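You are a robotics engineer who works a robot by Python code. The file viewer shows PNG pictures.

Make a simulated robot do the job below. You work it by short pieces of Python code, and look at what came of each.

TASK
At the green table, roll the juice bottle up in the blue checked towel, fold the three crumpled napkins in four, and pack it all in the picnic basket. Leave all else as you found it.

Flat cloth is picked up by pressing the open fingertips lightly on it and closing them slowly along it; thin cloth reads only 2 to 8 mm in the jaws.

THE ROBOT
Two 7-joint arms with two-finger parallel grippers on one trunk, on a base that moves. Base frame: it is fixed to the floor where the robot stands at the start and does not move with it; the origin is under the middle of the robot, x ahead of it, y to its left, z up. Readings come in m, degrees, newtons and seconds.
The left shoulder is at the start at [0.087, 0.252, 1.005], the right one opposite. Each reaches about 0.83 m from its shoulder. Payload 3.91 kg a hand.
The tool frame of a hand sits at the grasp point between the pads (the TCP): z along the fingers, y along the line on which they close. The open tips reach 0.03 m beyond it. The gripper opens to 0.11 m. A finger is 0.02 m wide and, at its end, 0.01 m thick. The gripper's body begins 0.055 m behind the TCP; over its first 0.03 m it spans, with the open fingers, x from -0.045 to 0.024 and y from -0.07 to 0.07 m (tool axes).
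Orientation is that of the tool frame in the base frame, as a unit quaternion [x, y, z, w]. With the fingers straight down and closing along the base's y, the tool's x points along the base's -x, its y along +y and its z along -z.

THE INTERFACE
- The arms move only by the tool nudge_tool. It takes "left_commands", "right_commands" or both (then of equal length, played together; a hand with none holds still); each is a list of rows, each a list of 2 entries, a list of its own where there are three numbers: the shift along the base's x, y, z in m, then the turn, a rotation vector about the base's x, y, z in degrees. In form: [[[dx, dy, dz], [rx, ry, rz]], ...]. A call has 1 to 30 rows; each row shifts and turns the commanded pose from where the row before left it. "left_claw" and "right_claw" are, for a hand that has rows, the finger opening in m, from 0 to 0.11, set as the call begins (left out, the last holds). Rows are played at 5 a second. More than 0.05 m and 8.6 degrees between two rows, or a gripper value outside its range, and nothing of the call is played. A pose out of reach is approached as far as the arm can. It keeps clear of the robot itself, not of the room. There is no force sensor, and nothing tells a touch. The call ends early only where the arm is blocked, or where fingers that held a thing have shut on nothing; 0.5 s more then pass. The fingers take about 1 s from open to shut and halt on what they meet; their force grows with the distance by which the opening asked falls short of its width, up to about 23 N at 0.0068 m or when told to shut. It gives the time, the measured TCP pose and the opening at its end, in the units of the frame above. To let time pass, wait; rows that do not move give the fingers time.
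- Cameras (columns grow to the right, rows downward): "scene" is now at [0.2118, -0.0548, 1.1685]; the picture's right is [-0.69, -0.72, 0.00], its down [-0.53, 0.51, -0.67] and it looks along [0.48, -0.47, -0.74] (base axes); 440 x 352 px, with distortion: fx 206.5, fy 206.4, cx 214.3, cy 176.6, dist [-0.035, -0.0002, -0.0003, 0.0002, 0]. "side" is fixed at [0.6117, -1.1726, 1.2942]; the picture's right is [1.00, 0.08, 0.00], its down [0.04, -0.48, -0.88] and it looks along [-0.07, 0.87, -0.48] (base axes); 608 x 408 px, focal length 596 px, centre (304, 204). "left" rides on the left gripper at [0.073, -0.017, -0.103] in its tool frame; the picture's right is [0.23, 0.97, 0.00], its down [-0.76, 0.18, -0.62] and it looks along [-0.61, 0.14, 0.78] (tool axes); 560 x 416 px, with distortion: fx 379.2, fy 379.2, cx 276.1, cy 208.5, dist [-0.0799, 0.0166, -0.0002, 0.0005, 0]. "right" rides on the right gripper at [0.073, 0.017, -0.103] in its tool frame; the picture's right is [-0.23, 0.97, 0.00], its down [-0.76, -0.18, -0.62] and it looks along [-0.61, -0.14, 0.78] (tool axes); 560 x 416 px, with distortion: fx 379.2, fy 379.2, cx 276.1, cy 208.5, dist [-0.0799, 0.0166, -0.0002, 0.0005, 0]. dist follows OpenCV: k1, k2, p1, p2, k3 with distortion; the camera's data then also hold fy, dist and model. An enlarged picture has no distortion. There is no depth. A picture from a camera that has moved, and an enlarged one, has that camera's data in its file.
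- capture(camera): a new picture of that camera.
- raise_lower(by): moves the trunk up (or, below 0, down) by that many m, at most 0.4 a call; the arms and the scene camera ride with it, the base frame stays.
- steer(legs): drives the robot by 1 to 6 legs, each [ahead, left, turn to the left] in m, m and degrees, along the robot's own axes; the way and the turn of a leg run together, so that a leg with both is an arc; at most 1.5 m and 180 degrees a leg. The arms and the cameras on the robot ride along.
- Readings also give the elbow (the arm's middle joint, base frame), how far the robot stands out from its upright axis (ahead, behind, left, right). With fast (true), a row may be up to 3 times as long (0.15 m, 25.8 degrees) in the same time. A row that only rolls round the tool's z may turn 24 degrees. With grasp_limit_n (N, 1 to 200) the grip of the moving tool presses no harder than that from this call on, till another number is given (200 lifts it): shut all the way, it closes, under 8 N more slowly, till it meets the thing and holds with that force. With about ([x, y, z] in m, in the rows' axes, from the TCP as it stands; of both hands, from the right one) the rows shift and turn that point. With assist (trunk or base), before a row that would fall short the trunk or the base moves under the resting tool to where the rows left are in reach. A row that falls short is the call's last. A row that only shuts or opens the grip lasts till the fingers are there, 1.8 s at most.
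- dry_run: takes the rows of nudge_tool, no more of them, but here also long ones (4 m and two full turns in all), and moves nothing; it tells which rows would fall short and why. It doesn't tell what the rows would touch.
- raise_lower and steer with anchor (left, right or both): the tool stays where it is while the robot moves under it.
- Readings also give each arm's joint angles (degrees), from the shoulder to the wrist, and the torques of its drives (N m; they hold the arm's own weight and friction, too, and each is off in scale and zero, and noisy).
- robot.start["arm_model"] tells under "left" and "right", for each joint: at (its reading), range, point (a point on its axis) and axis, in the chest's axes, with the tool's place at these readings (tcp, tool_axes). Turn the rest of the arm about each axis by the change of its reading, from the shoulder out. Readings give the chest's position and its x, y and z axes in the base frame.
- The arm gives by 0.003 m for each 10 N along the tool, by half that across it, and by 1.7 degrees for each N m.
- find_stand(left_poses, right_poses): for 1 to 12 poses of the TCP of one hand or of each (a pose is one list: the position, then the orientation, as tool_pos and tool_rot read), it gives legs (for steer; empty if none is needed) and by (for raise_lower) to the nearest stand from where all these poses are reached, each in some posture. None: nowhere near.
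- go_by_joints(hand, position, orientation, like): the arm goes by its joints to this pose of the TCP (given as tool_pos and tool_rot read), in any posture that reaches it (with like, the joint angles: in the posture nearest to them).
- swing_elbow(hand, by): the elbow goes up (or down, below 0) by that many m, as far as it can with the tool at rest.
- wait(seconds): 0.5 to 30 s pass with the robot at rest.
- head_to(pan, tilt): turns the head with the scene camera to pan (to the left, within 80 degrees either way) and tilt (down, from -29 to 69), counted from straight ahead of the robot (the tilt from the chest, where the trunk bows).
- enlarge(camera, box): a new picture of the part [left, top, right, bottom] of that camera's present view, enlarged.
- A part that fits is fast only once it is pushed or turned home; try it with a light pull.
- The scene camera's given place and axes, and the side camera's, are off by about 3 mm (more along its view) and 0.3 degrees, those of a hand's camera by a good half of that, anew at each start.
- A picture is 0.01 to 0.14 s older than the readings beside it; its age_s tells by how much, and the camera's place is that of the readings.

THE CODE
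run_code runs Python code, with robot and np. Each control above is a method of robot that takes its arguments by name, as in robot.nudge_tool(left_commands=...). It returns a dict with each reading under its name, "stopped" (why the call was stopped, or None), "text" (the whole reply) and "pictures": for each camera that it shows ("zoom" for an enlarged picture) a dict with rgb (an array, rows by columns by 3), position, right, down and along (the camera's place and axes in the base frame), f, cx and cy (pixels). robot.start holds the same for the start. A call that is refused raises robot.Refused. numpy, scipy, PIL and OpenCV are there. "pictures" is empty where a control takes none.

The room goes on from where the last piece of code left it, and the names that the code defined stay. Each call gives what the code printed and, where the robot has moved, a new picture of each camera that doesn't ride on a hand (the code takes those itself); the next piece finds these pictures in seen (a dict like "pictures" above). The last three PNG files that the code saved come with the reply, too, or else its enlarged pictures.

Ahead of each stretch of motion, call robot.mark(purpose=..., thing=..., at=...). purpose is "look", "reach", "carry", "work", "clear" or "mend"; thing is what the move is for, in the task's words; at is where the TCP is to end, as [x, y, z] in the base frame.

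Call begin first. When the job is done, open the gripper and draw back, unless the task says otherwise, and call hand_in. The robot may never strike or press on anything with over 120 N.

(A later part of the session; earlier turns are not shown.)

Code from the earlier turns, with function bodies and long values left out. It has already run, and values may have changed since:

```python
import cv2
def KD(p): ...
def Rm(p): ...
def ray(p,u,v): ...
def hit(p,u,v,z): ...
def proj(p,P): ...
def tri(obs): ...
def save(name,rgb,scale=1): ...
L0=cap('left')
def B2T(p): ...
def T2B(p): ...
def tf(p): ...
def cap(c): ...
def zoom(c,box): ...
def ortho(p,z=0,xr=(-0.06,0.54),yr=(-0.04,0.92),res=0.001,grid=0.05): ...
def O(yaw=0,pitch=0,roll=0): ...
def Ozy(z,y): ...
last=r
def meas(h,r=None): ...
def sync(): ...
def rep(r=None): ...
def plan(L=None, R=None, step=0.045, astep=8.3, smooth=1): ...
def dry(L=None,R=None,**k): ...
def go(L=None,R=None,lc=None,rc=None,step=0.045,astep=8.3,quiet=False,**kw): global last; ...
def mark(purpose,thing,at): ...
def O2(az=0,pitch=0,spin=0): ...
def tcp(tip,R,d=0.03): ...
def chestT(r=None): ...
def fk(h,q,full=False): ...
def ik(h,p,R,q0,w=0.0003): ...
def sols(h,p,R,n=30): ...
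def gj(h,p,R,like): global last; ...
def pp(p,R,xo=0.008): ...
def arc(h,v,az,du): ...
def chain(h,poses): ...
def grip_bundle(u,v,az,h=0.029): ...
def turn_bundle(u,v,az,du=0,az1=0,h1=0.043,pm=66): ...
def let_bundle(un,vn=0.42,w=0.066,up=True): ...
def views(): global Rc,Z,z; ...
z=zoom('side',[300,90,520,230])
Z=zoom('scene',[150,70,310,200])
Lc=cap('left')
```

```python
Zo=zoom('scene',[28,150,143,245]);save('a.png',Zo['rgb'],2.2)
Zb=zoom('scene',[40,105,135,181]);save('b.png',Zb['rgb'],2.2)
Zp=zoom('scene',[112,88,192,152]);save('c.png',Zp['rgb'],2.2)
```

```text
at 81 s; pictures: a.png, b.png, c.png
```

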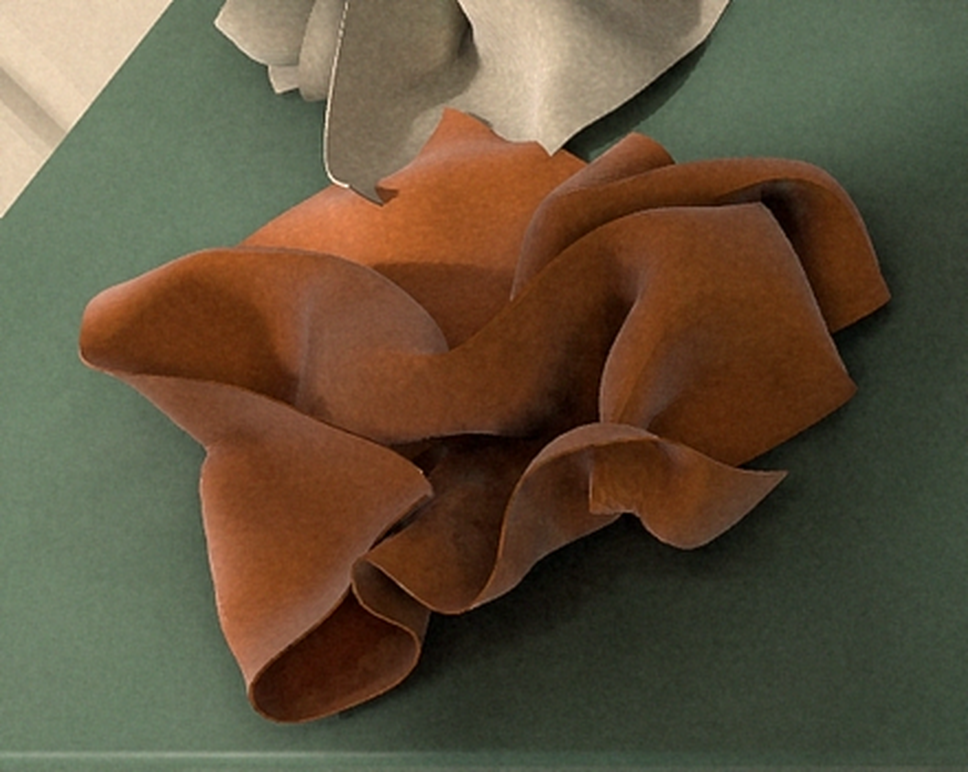

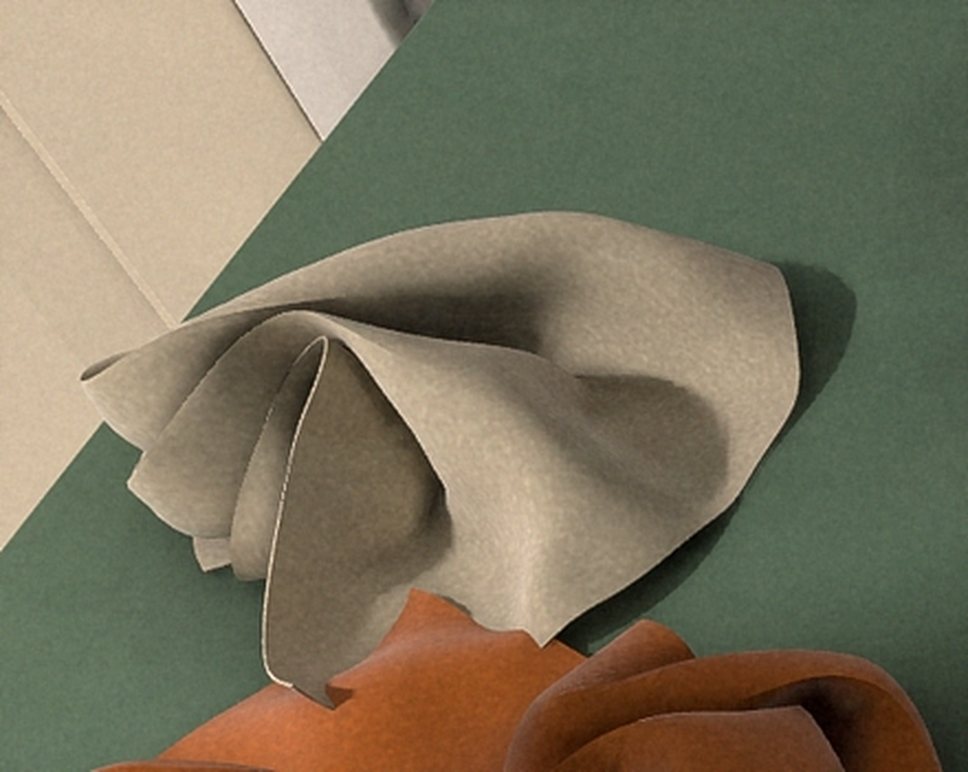

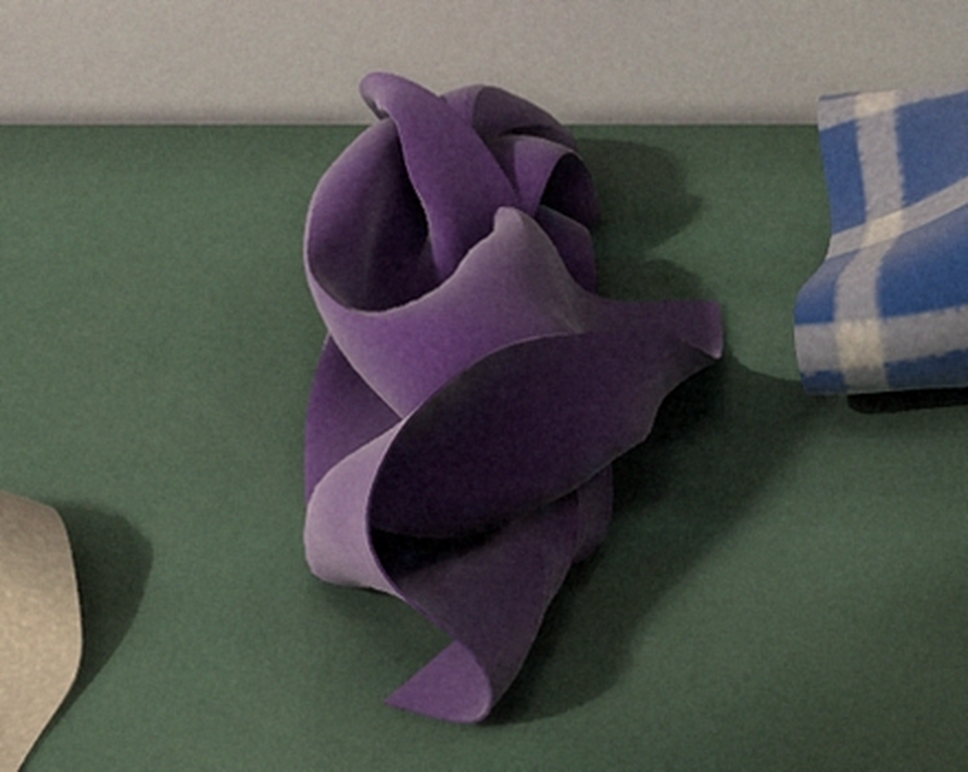

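```python
Do=zoom('side',[275,75,405,162]);save('a.png',Do['rgb'],1.6)
Lo=zoom('left',[110,10,430,260]);save('b.png',Lo['rgb'],1.6)
Rc=cap('right');save('c.png',Rc['rgb'],1.5)
for zz in(0,0.02,0.04): print(hit(Zo,788/2.2,472/2.2,zz),hit(Zo,447/2.2,108/2.2,zz),hit(Zo,890/2.2,297/2.2,zz))
```

```text
[0.0699 0.6401 0.    ] [0.1933 0.7765 0.    ] [ 0.1237  0.6285 -0.    ]
[0.058  0.6296 0.02  ] [0.1742 0.7582 0.02  ] [0.1086 0.6188 0.02  ]
[0.046  0.6192 0.04  ] [0.1551 0.7398 0.04  ] [0.0935 0.609  0.04  ]
at 81 s; pictures: a.png, b.png, c.png
```

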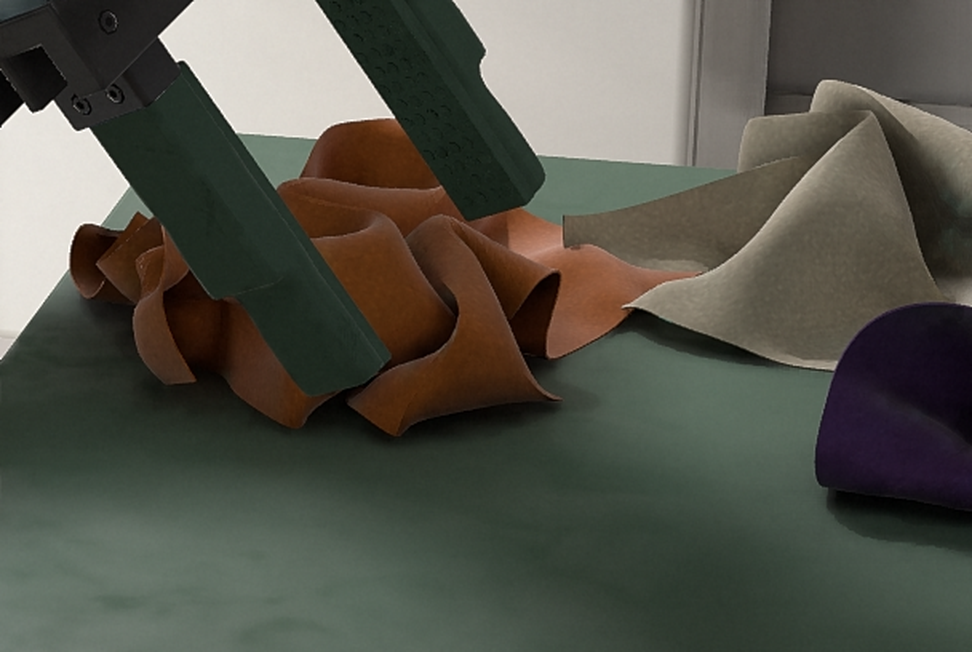

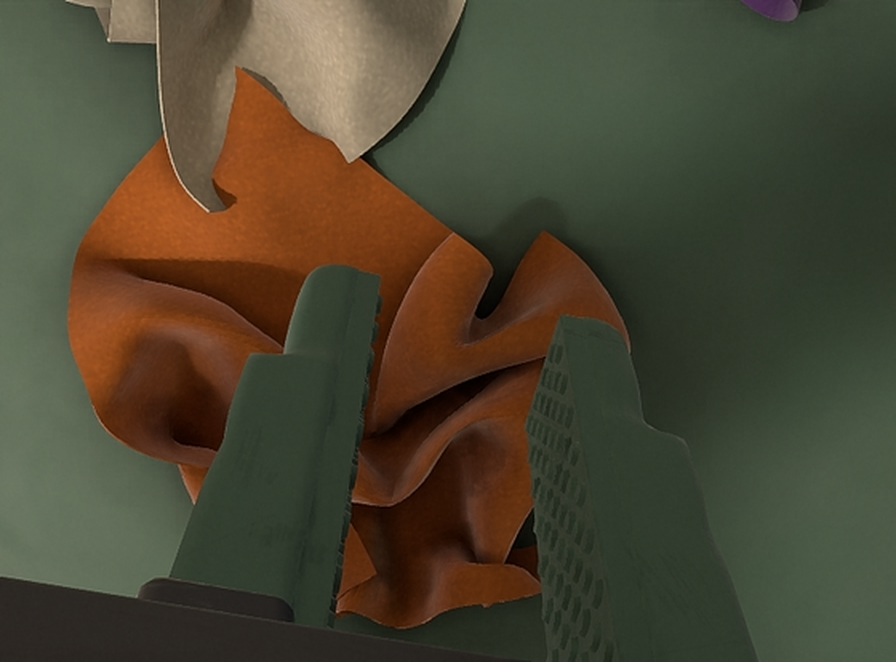

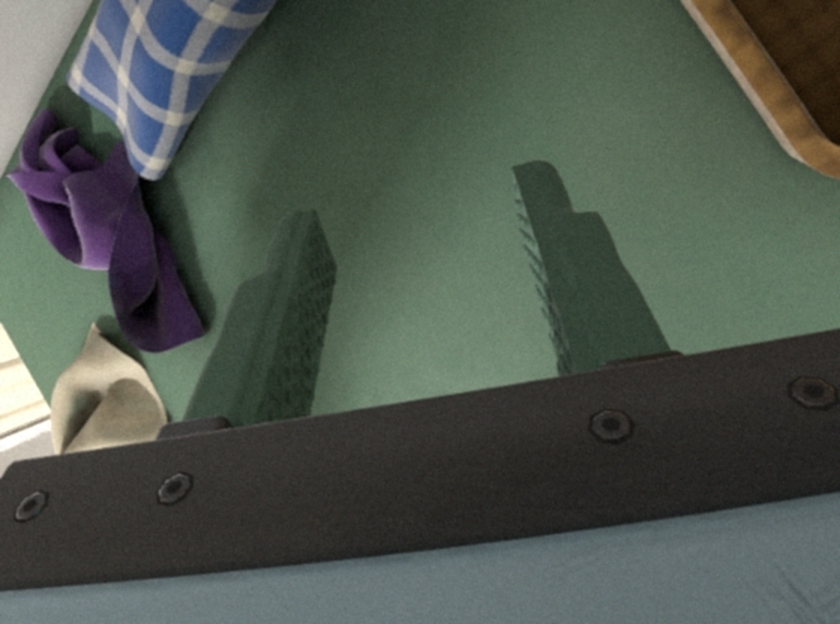

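```python
print('A',tri([(Lo,237/1.6,68/1.6),(Zo,447/2.2,108/2.2),(Do,703/1.6,272/1.6)]))
print('loop',tri([(Lo,455/1.6,235/1.6),(Zo,635/2.2,133/2.2),(Do,556/1.6,271/1.6)]))
print('C',tri([(Lo,544/1.6,232/1.6),(Do,562/1.6,400/1.6)]))
print('C2',tri([(Zo,890/2.2,297/2.2),(Do,400/1.6,435/1.6)]))
print('B',tri([(Zo,788/2.2,472/2.2),(Do,197/1.6,380/1.6)]))
print('B2',tri([(Zo,690/2.2,548/2.2),(Do,137/1.6,320/1.6)]))
print('beige1',tri([(Lo,350/1.6,160/1.6),(Zo,552/2.2,154/2.2),(Do,623/1.6,307/1.6)]))
print('beige0',tri([(Lo,210/1.6,211/1.6),(Zo,333/2.2,180/2.2),(Do,563/1.6,215/1.6)]))
print('beige2',tri([(Rc,96/1.5,325/1.5),(z,452/1.3,132/1.3)]))
Zo2=zoom('scene',[70,185,130,233]);save('a.png',Zo2['rgb'],2.2)
Do2=zoom('side',[280,95,340,135]);save('b.png',Do2['rgb'],1.6)
im=cv2.resize(L0['rgb'][30:230,260:470],None,fx=4,fy=4,interpolation=cv2.INTER_CUBIC);save('c.png',im)
```

```text
A (array([0.1953, 0.7725, 0.0048]), array([0.004 , 0.0053, 0.0034]))
loop (array([0.1616, 0.6963, 0.0296]), array([0.0033, 0.0044, 0.0027]))
C (array([0.1705, 0.6634, 0.0059]), array([0.0003, 0.0003]))
C2 (array([0.1267, 0.6304, 0.0016]), array([0.0037, 0.0037]))
B (array([0.0669, 0.6368, 0.011 ]), array([0.0034, 0.0034]))
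B2 (array([0.0442, 0.65  , 0.0206]), array([0.006, 0.006]))
beige1 (array([0.1762, 0.7336, 0.0062]), array([0.0042, 0.0055, 0.0032]))
beige0 (array([0.1518, 0.7737, 0.0208]), array([0.0051, 0.0056, 0.0021]))
beige2 (array([0.3258, 0.734 , 0.0033]), array([0.0015, 0.0015]))
at 81 s; pictures: a.png, b.png, c.png
```

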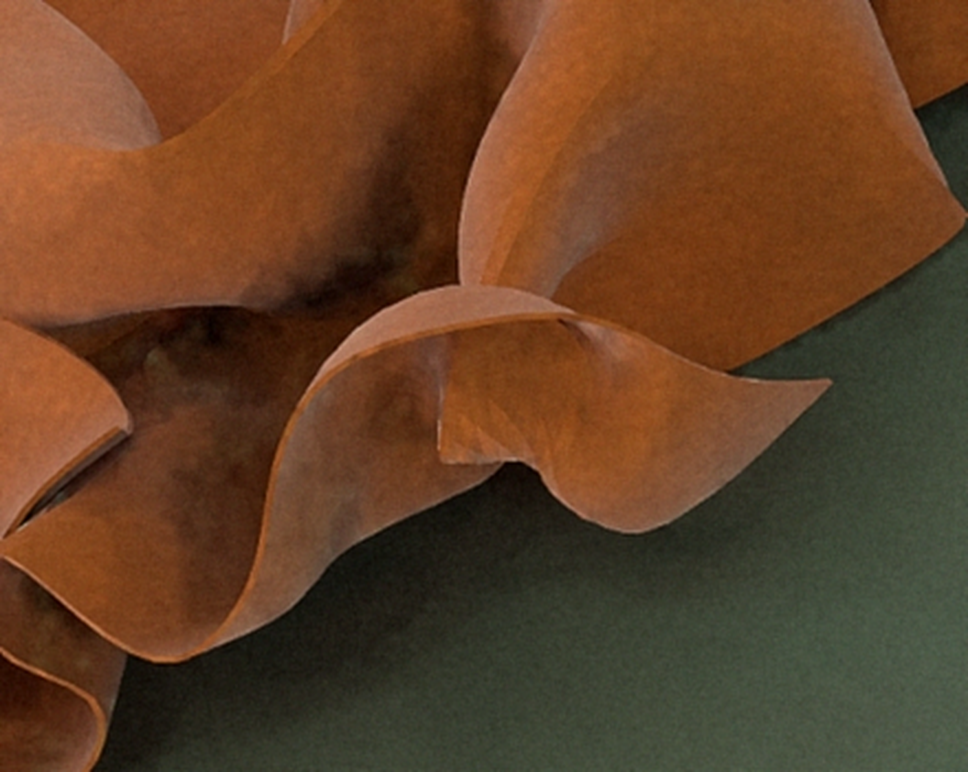

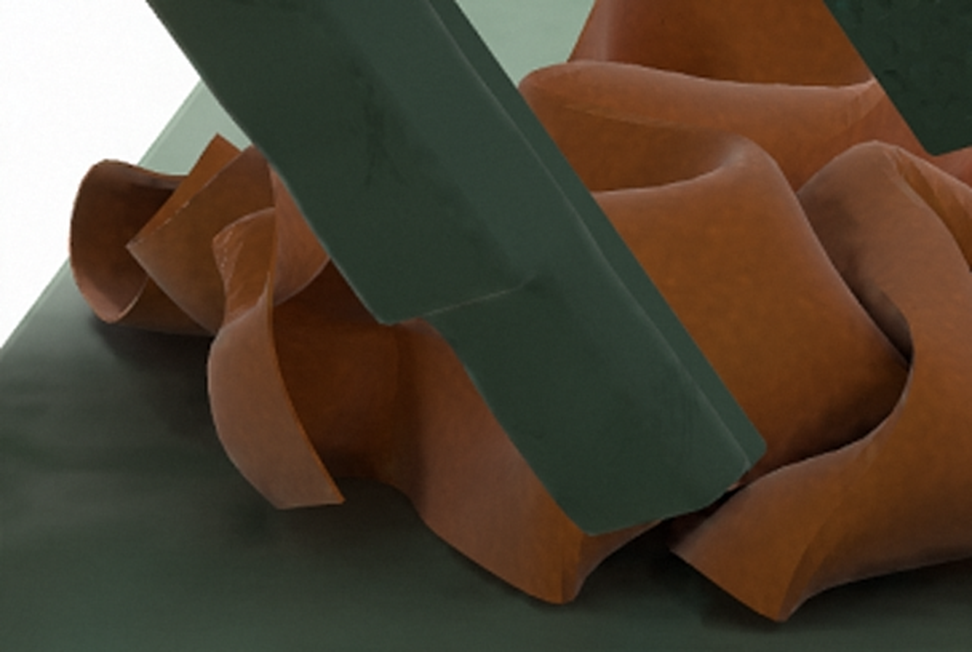

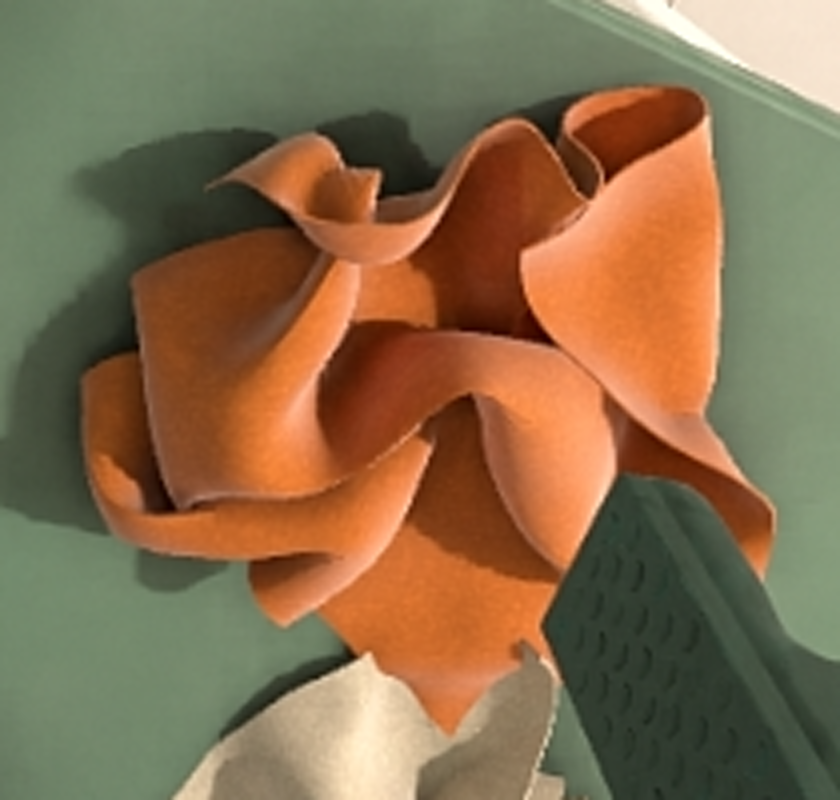

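```python
RR=O2(0,0,90)
mark('reach','orange napkin',tcp((0.056,0.646,0.006),RR))
Lp=[((0.18,0.80,0.21),O2(-10,20,170)),((0.21,0.86,0.19),O2(-20,20,160)),((0.21,0.87,0.18),O2(-25,20,150))]
Rp=[((0.13,0.45,0.16),O2(7,24,125)),((0.075,0.60,0.125),O2(2,8,100)),(tcp((0.056,0.642,0.065),RR),RR)]
dry(L=Lp,R=Rp)
go(L=Lp,R=Rp,rc=0.04,lc=0.04)
Rc=cap('right');save('r.png',Rc['rgb'],1.7);Lc=cap('left');save('l.png',Lc['rgb'],1.5)
```

```text
right hand would fall short: row 4 (row 4: the arm would meet the robot's body; short by 0.052 m and 13.0 degrees; no clear posture reaches the last pose from here; it does with the base 0.071 m ahead and 0.071 to the left; it does with the tool turned by [15.0, -2.0, 0.0] degrees about the base axes; with assist the robot looks for a place from which the rows are in reach)
10 rows
t 83.0 stopped: None
left p [0.21   0.8665 0.1856] err [-0.  -3.5  5.6] aerr 7.5 w 0.0403 z [ 0.32 -0.13 -0.94] y [-0.71 -0.69 -0.14]
   q [144.5, 63.1, -85.2, 88.4, -83.2, 91.9, -20.4] tq [14.91, -3.31, 7.52, 0.93, -0.41, -0.46, 0.07] elb [-0.12  1.    0.25]
right p [0.0735 0.6034 0.1229] err [ 17.5 -38.6  27.9] aerr 13.3 w 0.04 z [ 0.13  0.   -0.99] y [-0.97 -0.19 -0.13]
   q [146.2, -10.1, -90.0, 79.6, 103.4, -89.9, -11.3] tq [14.96, 3.88, 7.6, -3.71, 0.0, -0.19, 0.03] elb [0.02 0.3  0.3 ]
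at 83 s; pictures: scene, side, r.png, l.png
```

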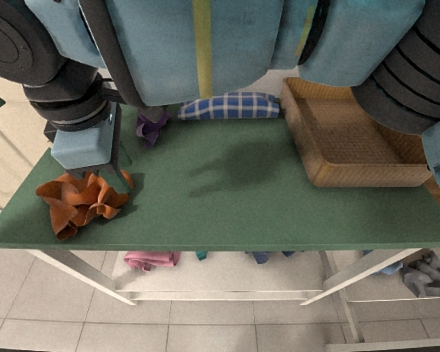

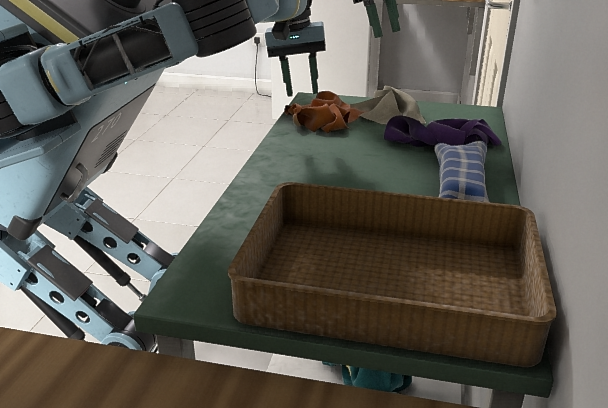

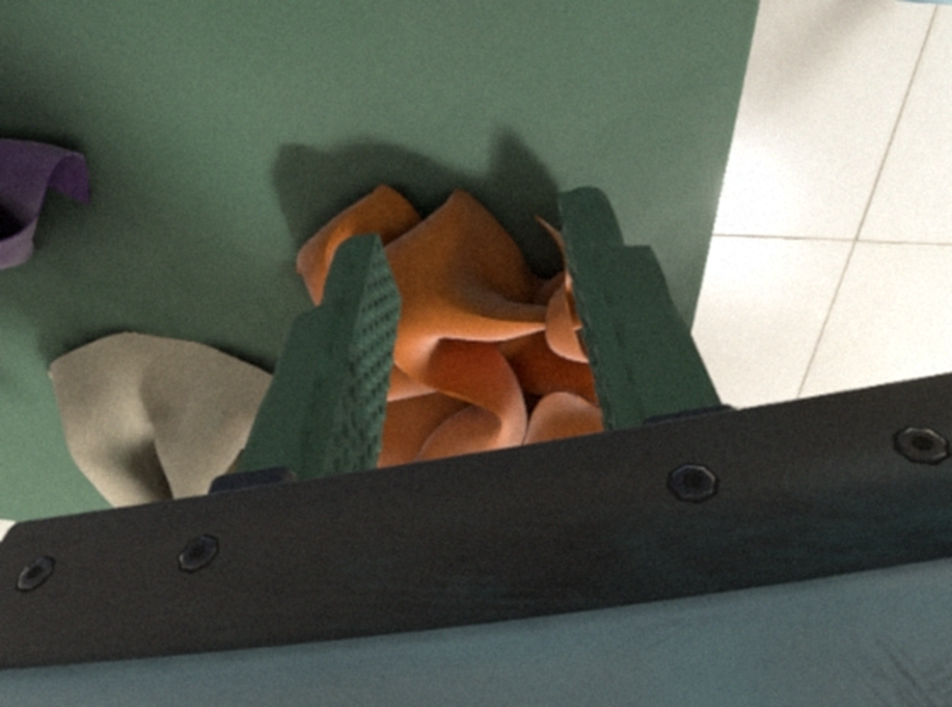

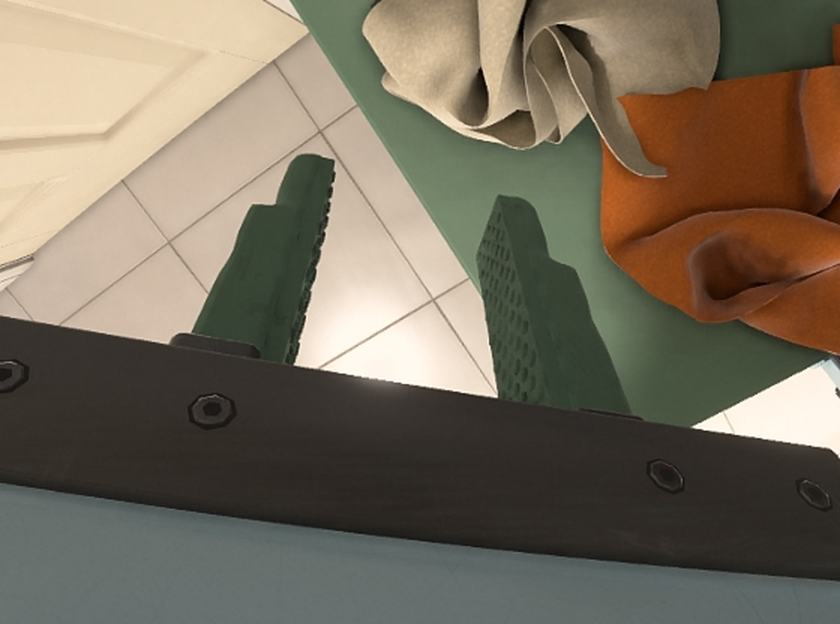

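```python
print(last['text'][:300]); sync()
print('B',tri([(Rc,536/1.7,214/1.7),(Do2,345/1.6,501/1.6)]),tri([(Rc,536/1.7,214/1.7),(Zo2,833/2.2,380/2.2)]))
print('C2',tri([(Rc,384/1.7,185/1.7),(Do,400/1.6,435/1.6)]),'C3',tri([(Rc,458/1.7,190/1.7),(Do,298/1.6,429/1.6)]))
def dry(L=None,R=None,verbose=True,**k):
    rows,P=plan(L,R,step=k.get('step',0.045),astep=k.get('astep',8.3))
    if len(next(iter(rows.values())))>30: rows,P=plan(L,R,step=0.12,astep=22)
    r=robot.dry_run(**{h+'_commands':rows[h] for h in rows}); ok='every row is in reach' in r['text']
    if verbose or not ok: print(r['text'])
    return ok
_go=go
def go(L=None,R=None,check=True,**k):
    if check and not dry(L,R,verbose=False,step=k.get('step',0.045)): raise RuntimeError('not in reach, not moved')
    r=_go(L,R,**k)
    if 'short' in r['text']: print('!!',r['text'][:400])
    return r
for roll in(20,30):
    RR=O(90,0,roll)
    dry(R=[(tcp((0.056,0.63,0.055),RR),RR),(tcp((0.056,0.646,0.03),RR),RR),(tcp((0.056,0.648,0.009),RR),RR)])
```

```text
time_s: 83.0
left_tool_pos: [0.6828, 0.2198, 1.0056]
left_tool_rot: [0.872, -0.457, 0.173, 0.008]
left_grip_width: 0.0403
left_joint angles: [144.5, 63.1, -85.2, 88.4, -83.2, 91.9, -20.4]
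left_joint torques: [14.91, -3.31, 7.52, 0.93, -0.41, -0.46, 0.07]
left_elbow: [0.3779, 0.392, 1.0661]
right_too
B (array([0.067 , 0.6345, 0.0135]), array([0.0029, 0.0029])) (array([0.0643, 0.635 , 0.01  ]), array([0.0001, 0.0001]))
C2 (array([0.1257, 0.6304, 0.0025]), array([0.004, 0.004])) C3 (array([0.0968, 0.6315, 0.0021]), array([0.0032, 0.0032]))
every row is in reach
every row is in reach
at 83 s; pictures: scene, side
```

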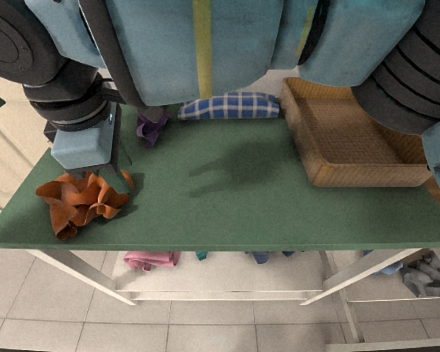

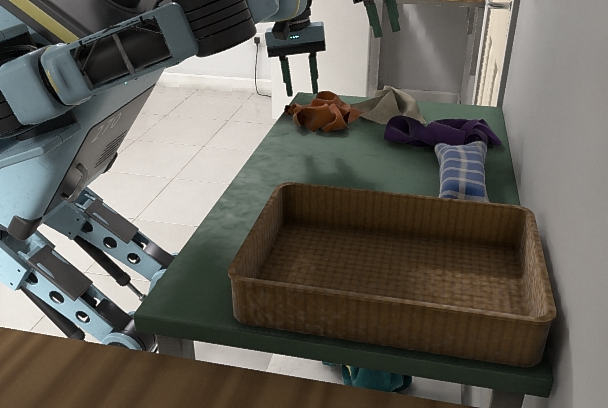

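```python
RR=O(90,0,25)
go(R=[(tcp((0.056,0.63,0.055),RR),RR),(tcp((0.056,0.642,0.032),RR),RR)],step=[0.03,0.02])
Rc=cap('right');save('r.png',Rc['rgb'],1.7)
z=zoom('side',[270,80,370,147]);save('z.png',z['rgb'],1.3)
```

```text
6 rows
t 84.8 stopped: None
left p [0.2095 0.8657 0.1848] err [-0.5 -0.8 -0.8] aerr 0.0 w 0.0403 z [ 0.32 -0.13 -0.94] y [-0.71 -0.69 -0.14]
   q [144.8, 63.3, -87.3, 88.9, -82.8, 90.5, -20.4] tq [15.27, -2.61, 7.85, 0.19, -0.32, -0.54, 0.19] elb [-0.12  1.    0.25]
right p [0.0567 0.6285 0.0588] err [ 0.7 -0.9 -0.4] aerr 0.3 w 0.04 z [ 0.    0.42 -0.91] y [-1. -0. -0.]
   q [132.1, -0.4, -90.4, 93.3, 95.3, -64.3, 3.7] tq [16.89, 1.27, 9.32, -1.45, -0.07, 0.41, 0.11] elb [0.05 0.24 0.23]
at 85 s; pictures: scene, side, r.png, z.png
```

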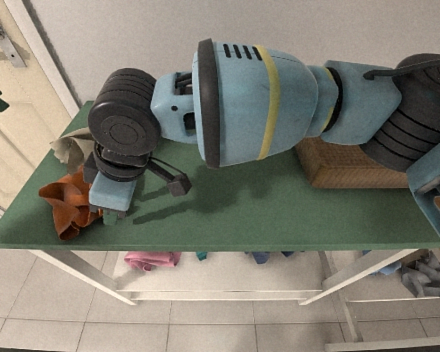

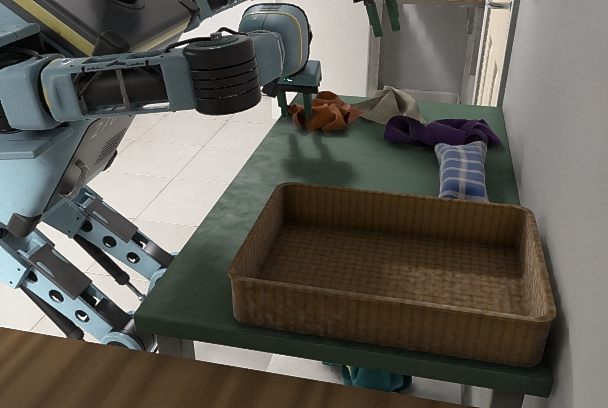

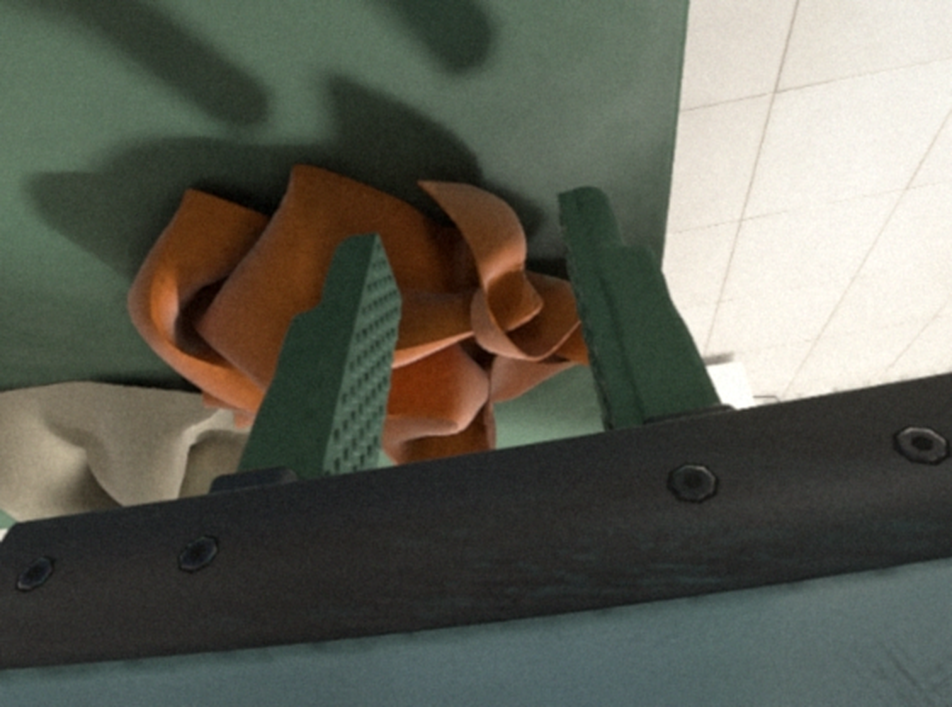

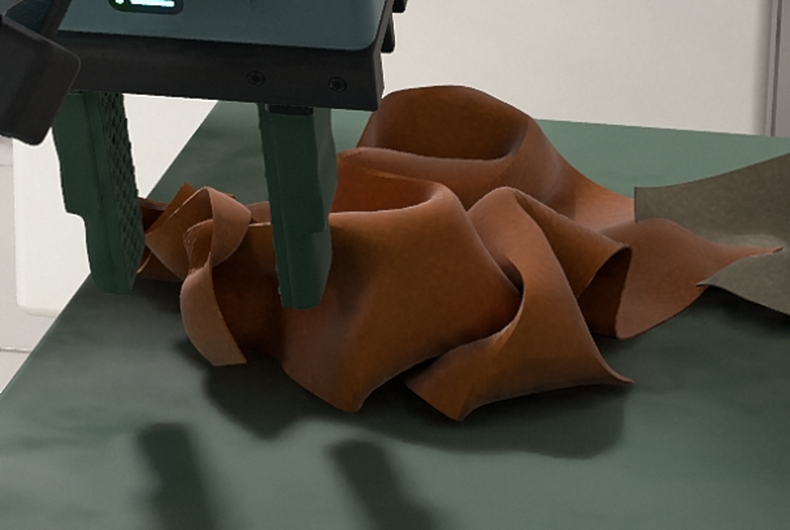

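```python
go(R=[(tcp((0.056,0.649,0.010),RR),RR)],step=0.012,quiet=True)
go(R=[None],rc=0.0,grasp_limit_n=20)
R2=O(90,0,10)
mark('work','orange napkin',tcp((0.08,0.44,0.09),R2))
go(R=[(tcp((0.056,0.635,0.045),RR),RR),(tcp((0.062,0.56,0.09),O(90,0,20)),O(90,0,20)),(tcp((0.075,0.44,0.085),R2),R2)],step=0.03)
Lc=cap('left');save('l.png',Lc['rgb'],1.5)
z=zoom('side',[250,70,430,190]);save('z.png',z['rgb'],1.5)
Z=zoom('scene',[30,110,250,260]);save('z2.png',Z['rgb'],2.2)
```

```text
1 rows
t 87.5 stopped: None
left p [0.21   0.8662 0.1852] err [ 0.  -0.3 -0.4] aerr 0.0 w 0.0403 z [ 0.32 -0.13 -0.94] y [-0.71 -0.69 -0.14]
   q [145.6, 63.1, -87.0, 88.6, -82.6, 91.2, -20.4] tq [14.76, -3.06, 8.44, 0.24, -0.16, -0.45, 0.12] elb [-0.12  1.    0.25]
right p [0.0565 0.6356 0.0374] err [ 0.5 -0.7  0.2] aerr 0.4 w 0.0018 z [ 0.    0.42 -0.91] y [-1.   -0.01 -0.  ]
   q [130.9, -1.6, -91.4, 92.7, 93.4, -63.4, 4.2] tq [16.18, 0.59, 8.97, -1.65, 0.03, 0.28, 0.06] elb [0.05 0.25 0.22]
9 rows
t 89.9 stopped: None
left p [0.21   0.8664 0.1851] err [ 0.  -0.1 -0.5] aerr 0.2 w 0.0403 z [ 0.32 -0.13 -0.94] y [-0.71 -0.69 -0.14]
   q [145.6, 63.2, -87.0, 88.6, -82.6, 91.2, -20.4] tq [14.57, -4.0, 8.32, 0.53, -0.21, -0.59, 0.16] elb [-0.12  1.    0.25]
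right p [0.0756 0.4345 0.1142] err [ 0.6 -0.3 -0.3] aerr 0.3 w 0.0018 z [-0.    0.17 -0.99] y [-1. -0.  0.]
   q [140.2, 24.1, -86.4, 108.6, 106.7, -84.9, -4.6] tq [16.29, -0.03, 8.18, -2.96, 0.02, 0.12, 0.11] elb [0.02 0.1  0.27]
at 90 s; pictures: scene, side, l.png, z.png, z2.png
```

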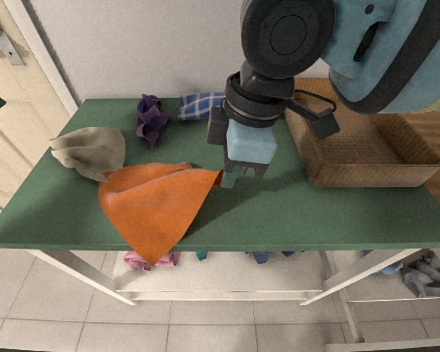

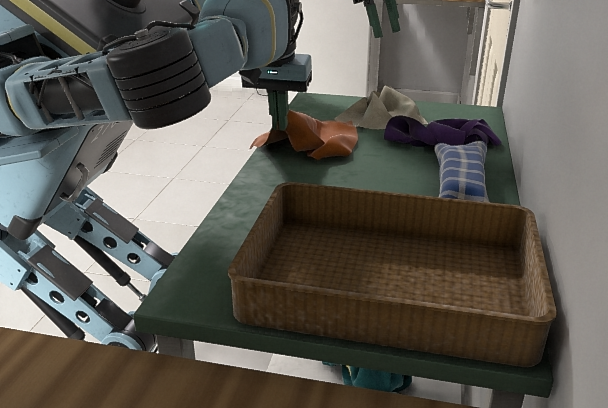

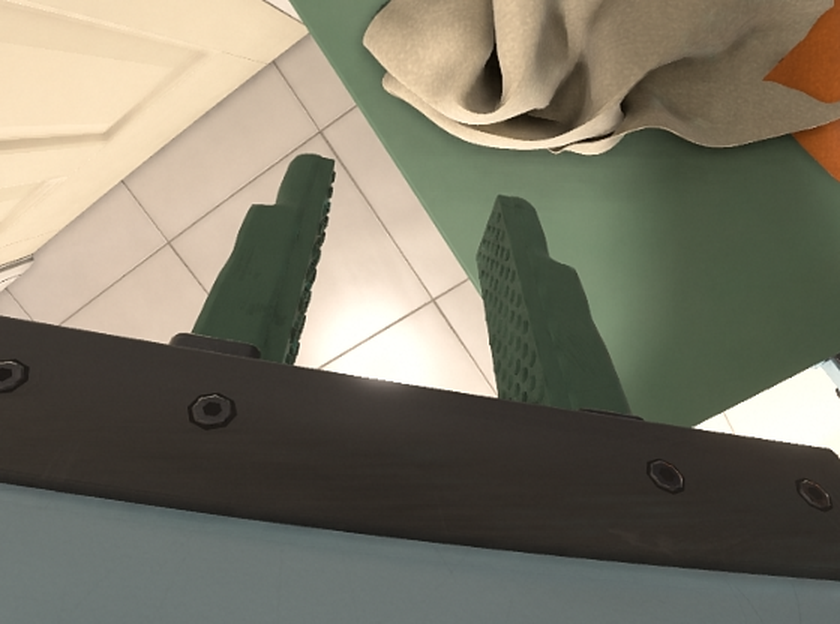

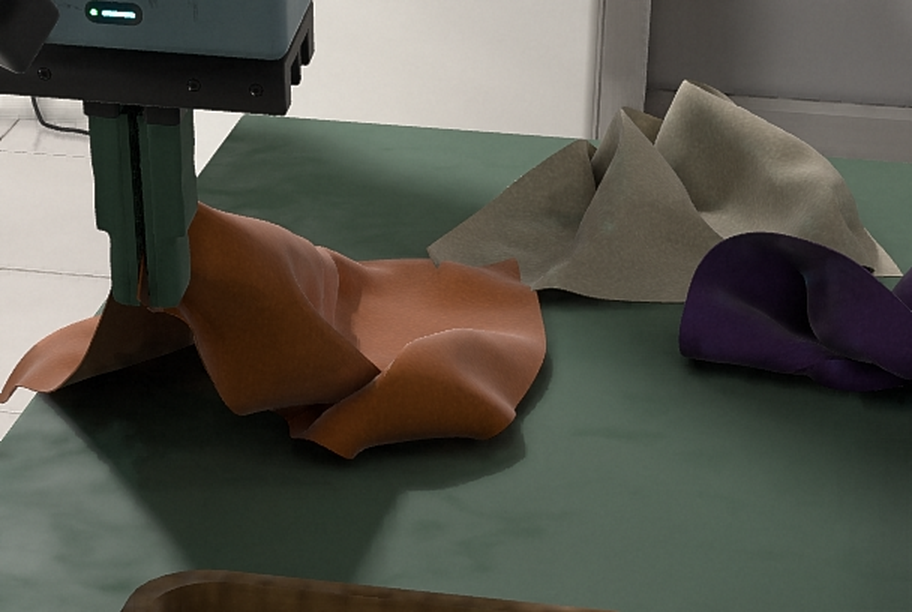

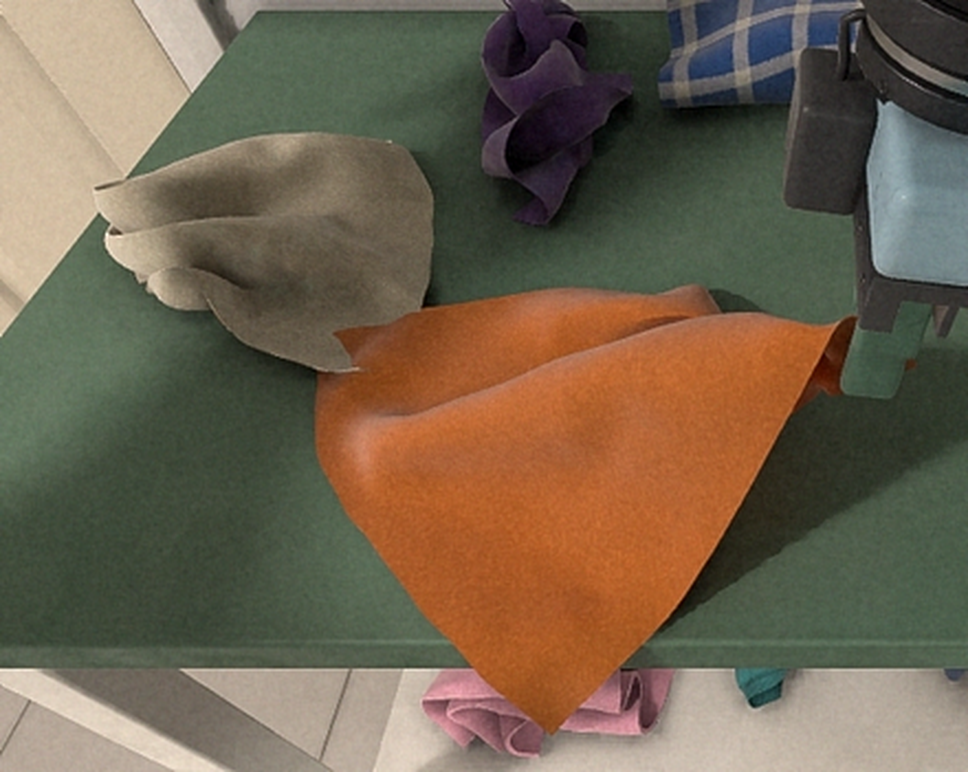

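```python
z=zoom('side',[225,110,305,164]);save('z.png',z['rgb'],1.5)
Z=zoom('scene',[110,215,190,279]);save('z2.png',Z['rgb'],2)
Rc=cap('right');save('r.png',Rc['rgb'],1.5)
```

```text
at 90 s; pictures: z.png, z2.png, r.png
```

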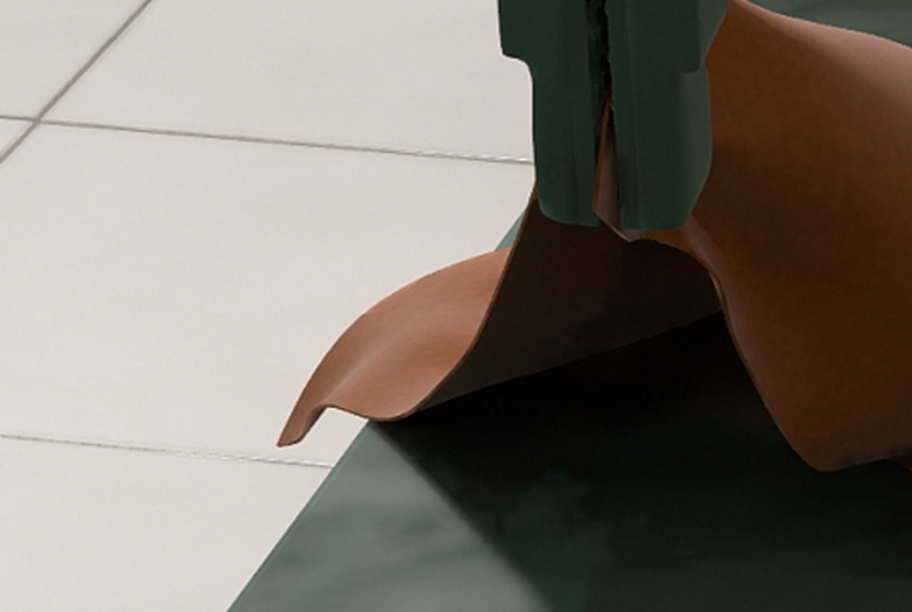

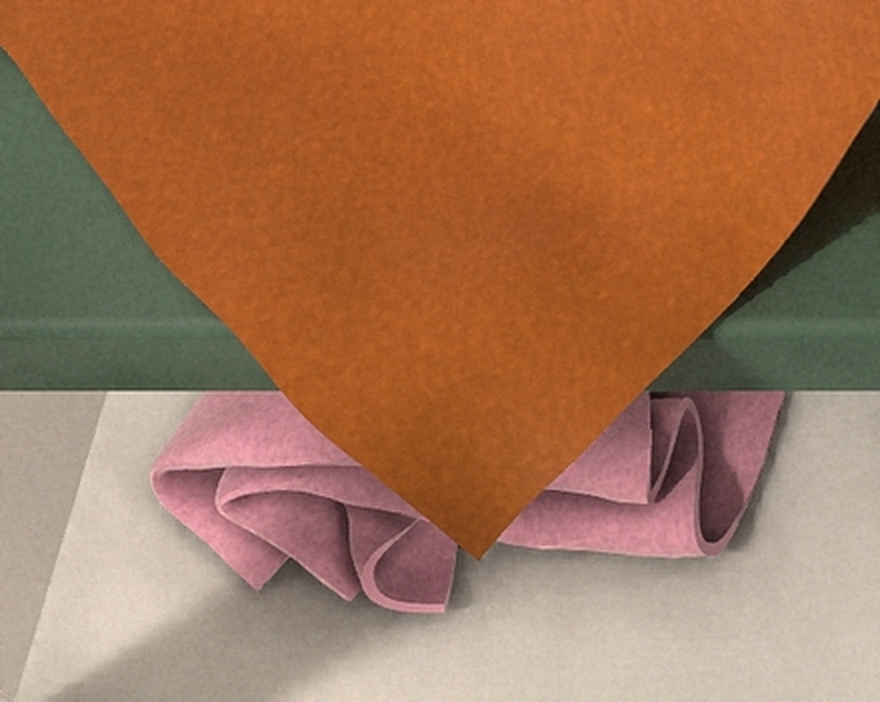

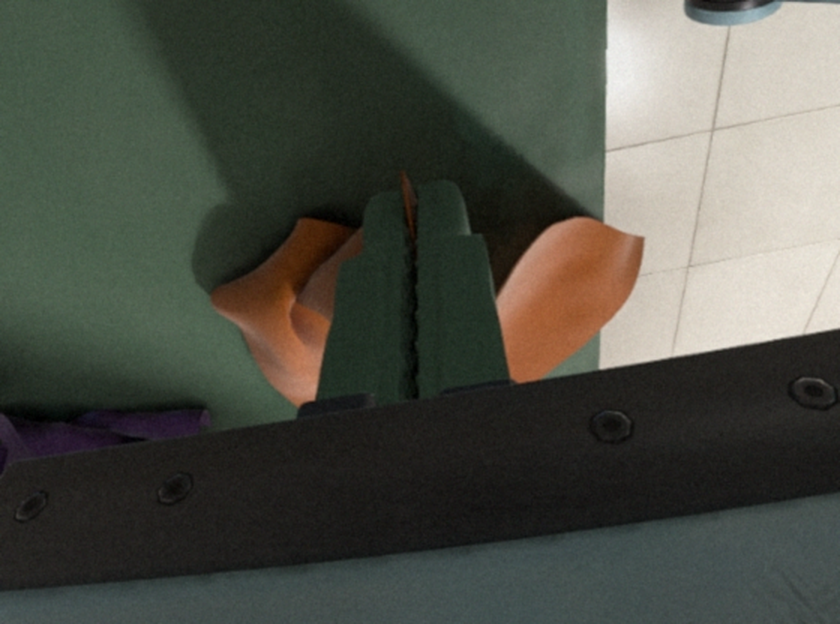

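```python
Dc,e=tri([(z,280/1.5,445/1.5),(Z,479/2,558/2),(Rc,643/1.5,238/1.5)]);print(Dc,e)
print(tri([(Z,479/2,558/2),(Rc,643/1.5,238/1.5)]))
print('edge',hit(Rc,605/1.5,100/1.5,0.002),hit(Rc,601/1.5,330/1.5,0.002),hit(Z,100/2,325/2,0.002))
RL=O2(0,0,180)
Lp=[((0.10,0.74,0.17),O2(-15,12,160)),((0.01,0.62,0.11),O2(-3,3,177)),(tcp((-0.016,Dc[1],0.035),RL),RL),(tcp((-0.016,Dc[1],-0.015),RL),RL)]
dry(L=Lp)
```

```text
[-0.0273  0.566  -0.0219] [0.0028 0.0032 0.0012]
(array([-0.0281,  0.5667, -0.0251]), array([0.0016, 0.0016]))
edge [0.0024 0.4653 0.002 ] [0.0015 0.607  0.002 ] [-0.0019  0.625   0.002 ]
every row is in reach
at 90 s; pictures: scene, side
```

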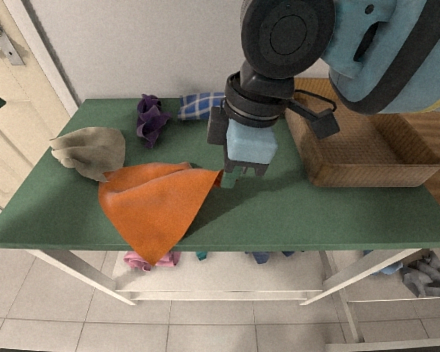

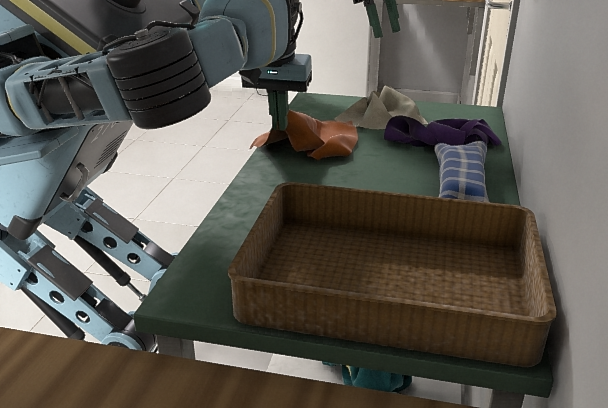

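```python
Lp=[((0.10,0.74,0.17),O2(-15,12,160)),((0.005,0.61,0.11),O2(-3,3,177)),(tcp((-0.024,0.567,0.035),RL),RL),(tcp((-0.024,0.567,-0.026),RL),RL)]
mark('reach','orange napkin',Lp[-1][0])
go(L=Lp,lc=0.062,step=[0.045,0.045,0.03,0.02])
Lc=cap('left');save('l.png',Lc['rgb'],1.5)
z=zoom('side',[215,100,315,167]);save('z.png',z['rgb'],1.3)
```

```text
15 rows
t 93.4 stopped: None
left p [-0.0242  0.5666  0.0034] err [-0.2 -0.4 -0.6] aerr 0.4 w 0.0623 z [ 0. -0. -1.] y [-0. -1.  0.]
   q [139.3, 33.1, -101.3, 136.3, -84.8, 79.2, 101.3] tq [14.14, 0.45, 7.11, -0.06, -0.23, -0.19, 0.05] elb [0.01 0.87 0.25]
right p [0.0758 0.4345 0.1143] err [ 0.8 -0.2 -0.2] aerr 0.3 w 0.0018 z [-0.    0.17 -0.99] y [-1. -0.  0.]
   q [141.2, 24.1, -87.1, 108.5, 107.4, -84.3, -4.8] tq [15.73, 0.31, 8.36, -2.91, 0.06, 0.12, 0.05] elb [0.02 0.1  0.27]
at 93 s; pictures: scene, side, l.png, z.png
```

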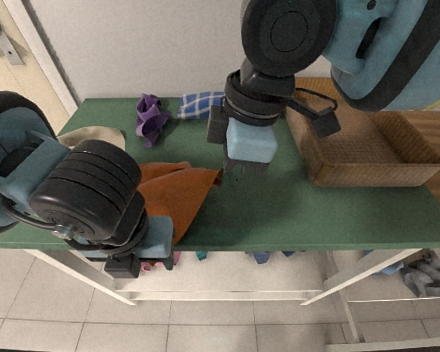

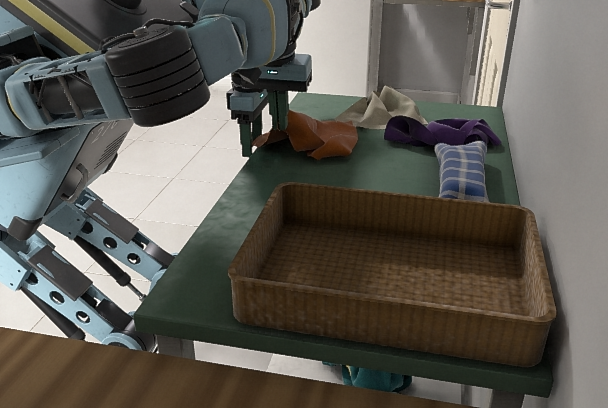

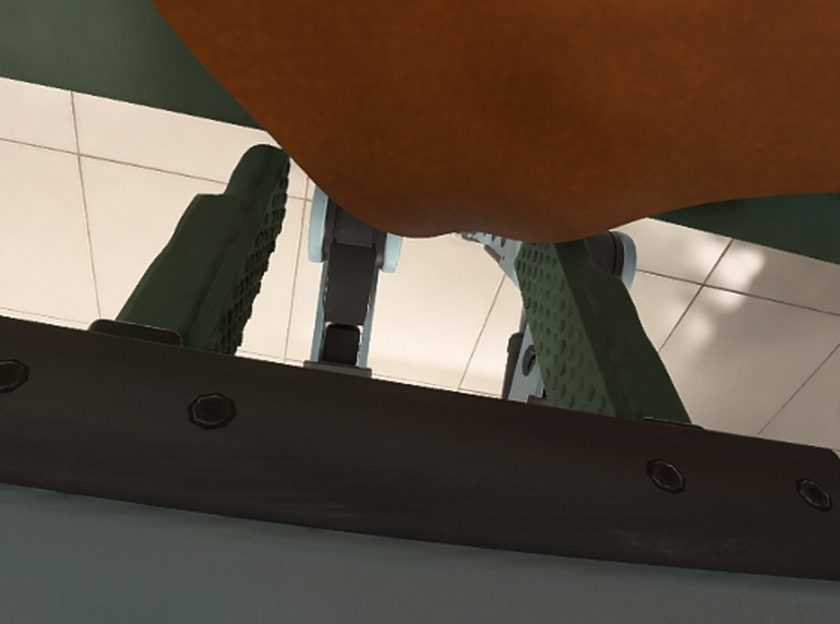

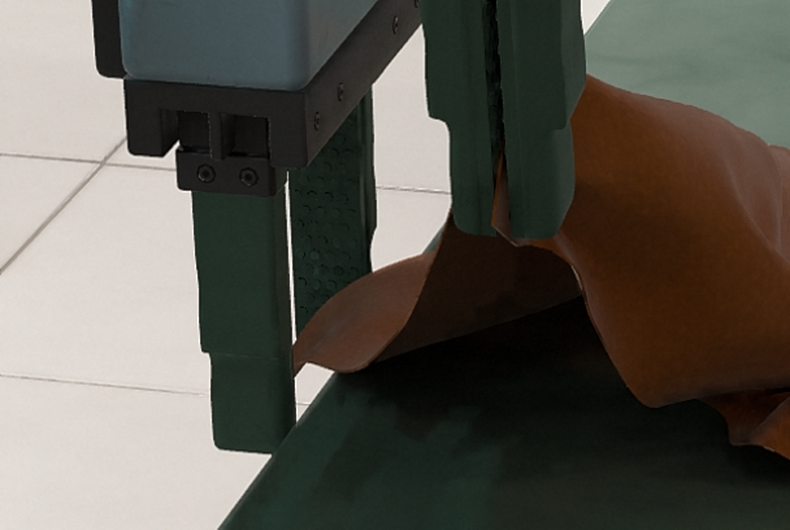

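```python
go(L=[None],lc=0.0,grasp_limit_n=20,quiet=True);print(last['left_grip_width'])
def P_(tip,R): return (tcp(tip,R),R)
Lp=[P_((-0.022,0.57,0.03),O2(0,0,175)),P_((0.02,0.585,0.11),O2(0,0,145)),P_((0.09,0.575,0.19),O2(0,5,115)),P_((0.15,0.54,0.25),O2(0,10,90))]
Rp=[P_((0.075,0.44,0.10),O(90,0,10)),P_((0.08,0.42,0.14),O(90,0,8)),P_((0.11,0.39,0.20),O(90,5,4)),P_((0.15,0.35,0.25),O2(0,10,90))]
mark('work','orange napkin',Rp[-1][0])
go(L=Lp,R=Rp,step=0.03)
z=zoom('side',[250,0,520,200]);save('z.png',z['rgb'],1.5)
Z=cap('scene');save('z2.png',Z['rgb'],2.2)
```

```text
0.0
14 rows
t 102.0 stopped: None
left p [0.1446 0.54   0.2796] err [-0.2 -0.   0.1] aerr 0.2 w 0.0 z [ 0.17 -0.   -0.99] y [-0.99  0.   -0.17]
   q [152.2, 19.9, -77.1, 84.6, -75.1, 109.4, -20.9] tq [16.98, 1.84, 7.07, -1.12, -0.4, -0.29, 0.16] elb [0.   0.8  0.34]
right p [0.146  0.3495 0.2793] err [ 1.2 -0.5 -0.2] aerr 0.3 w 0.0018 z [ 0.17 -0.   -0.99] y [-0.99 -0.   -0.17]
   q [156.5, 25.1, -83.6, 87.2, 109.0, -105.8, -24.4] tq [16.1, -0.55, 7.03, -3.47, -0.17, 0.05, 0.09] elb [-0.01  0.09  0.35]
at 103 s; pictures: scene, side, z.png, z2.png
```

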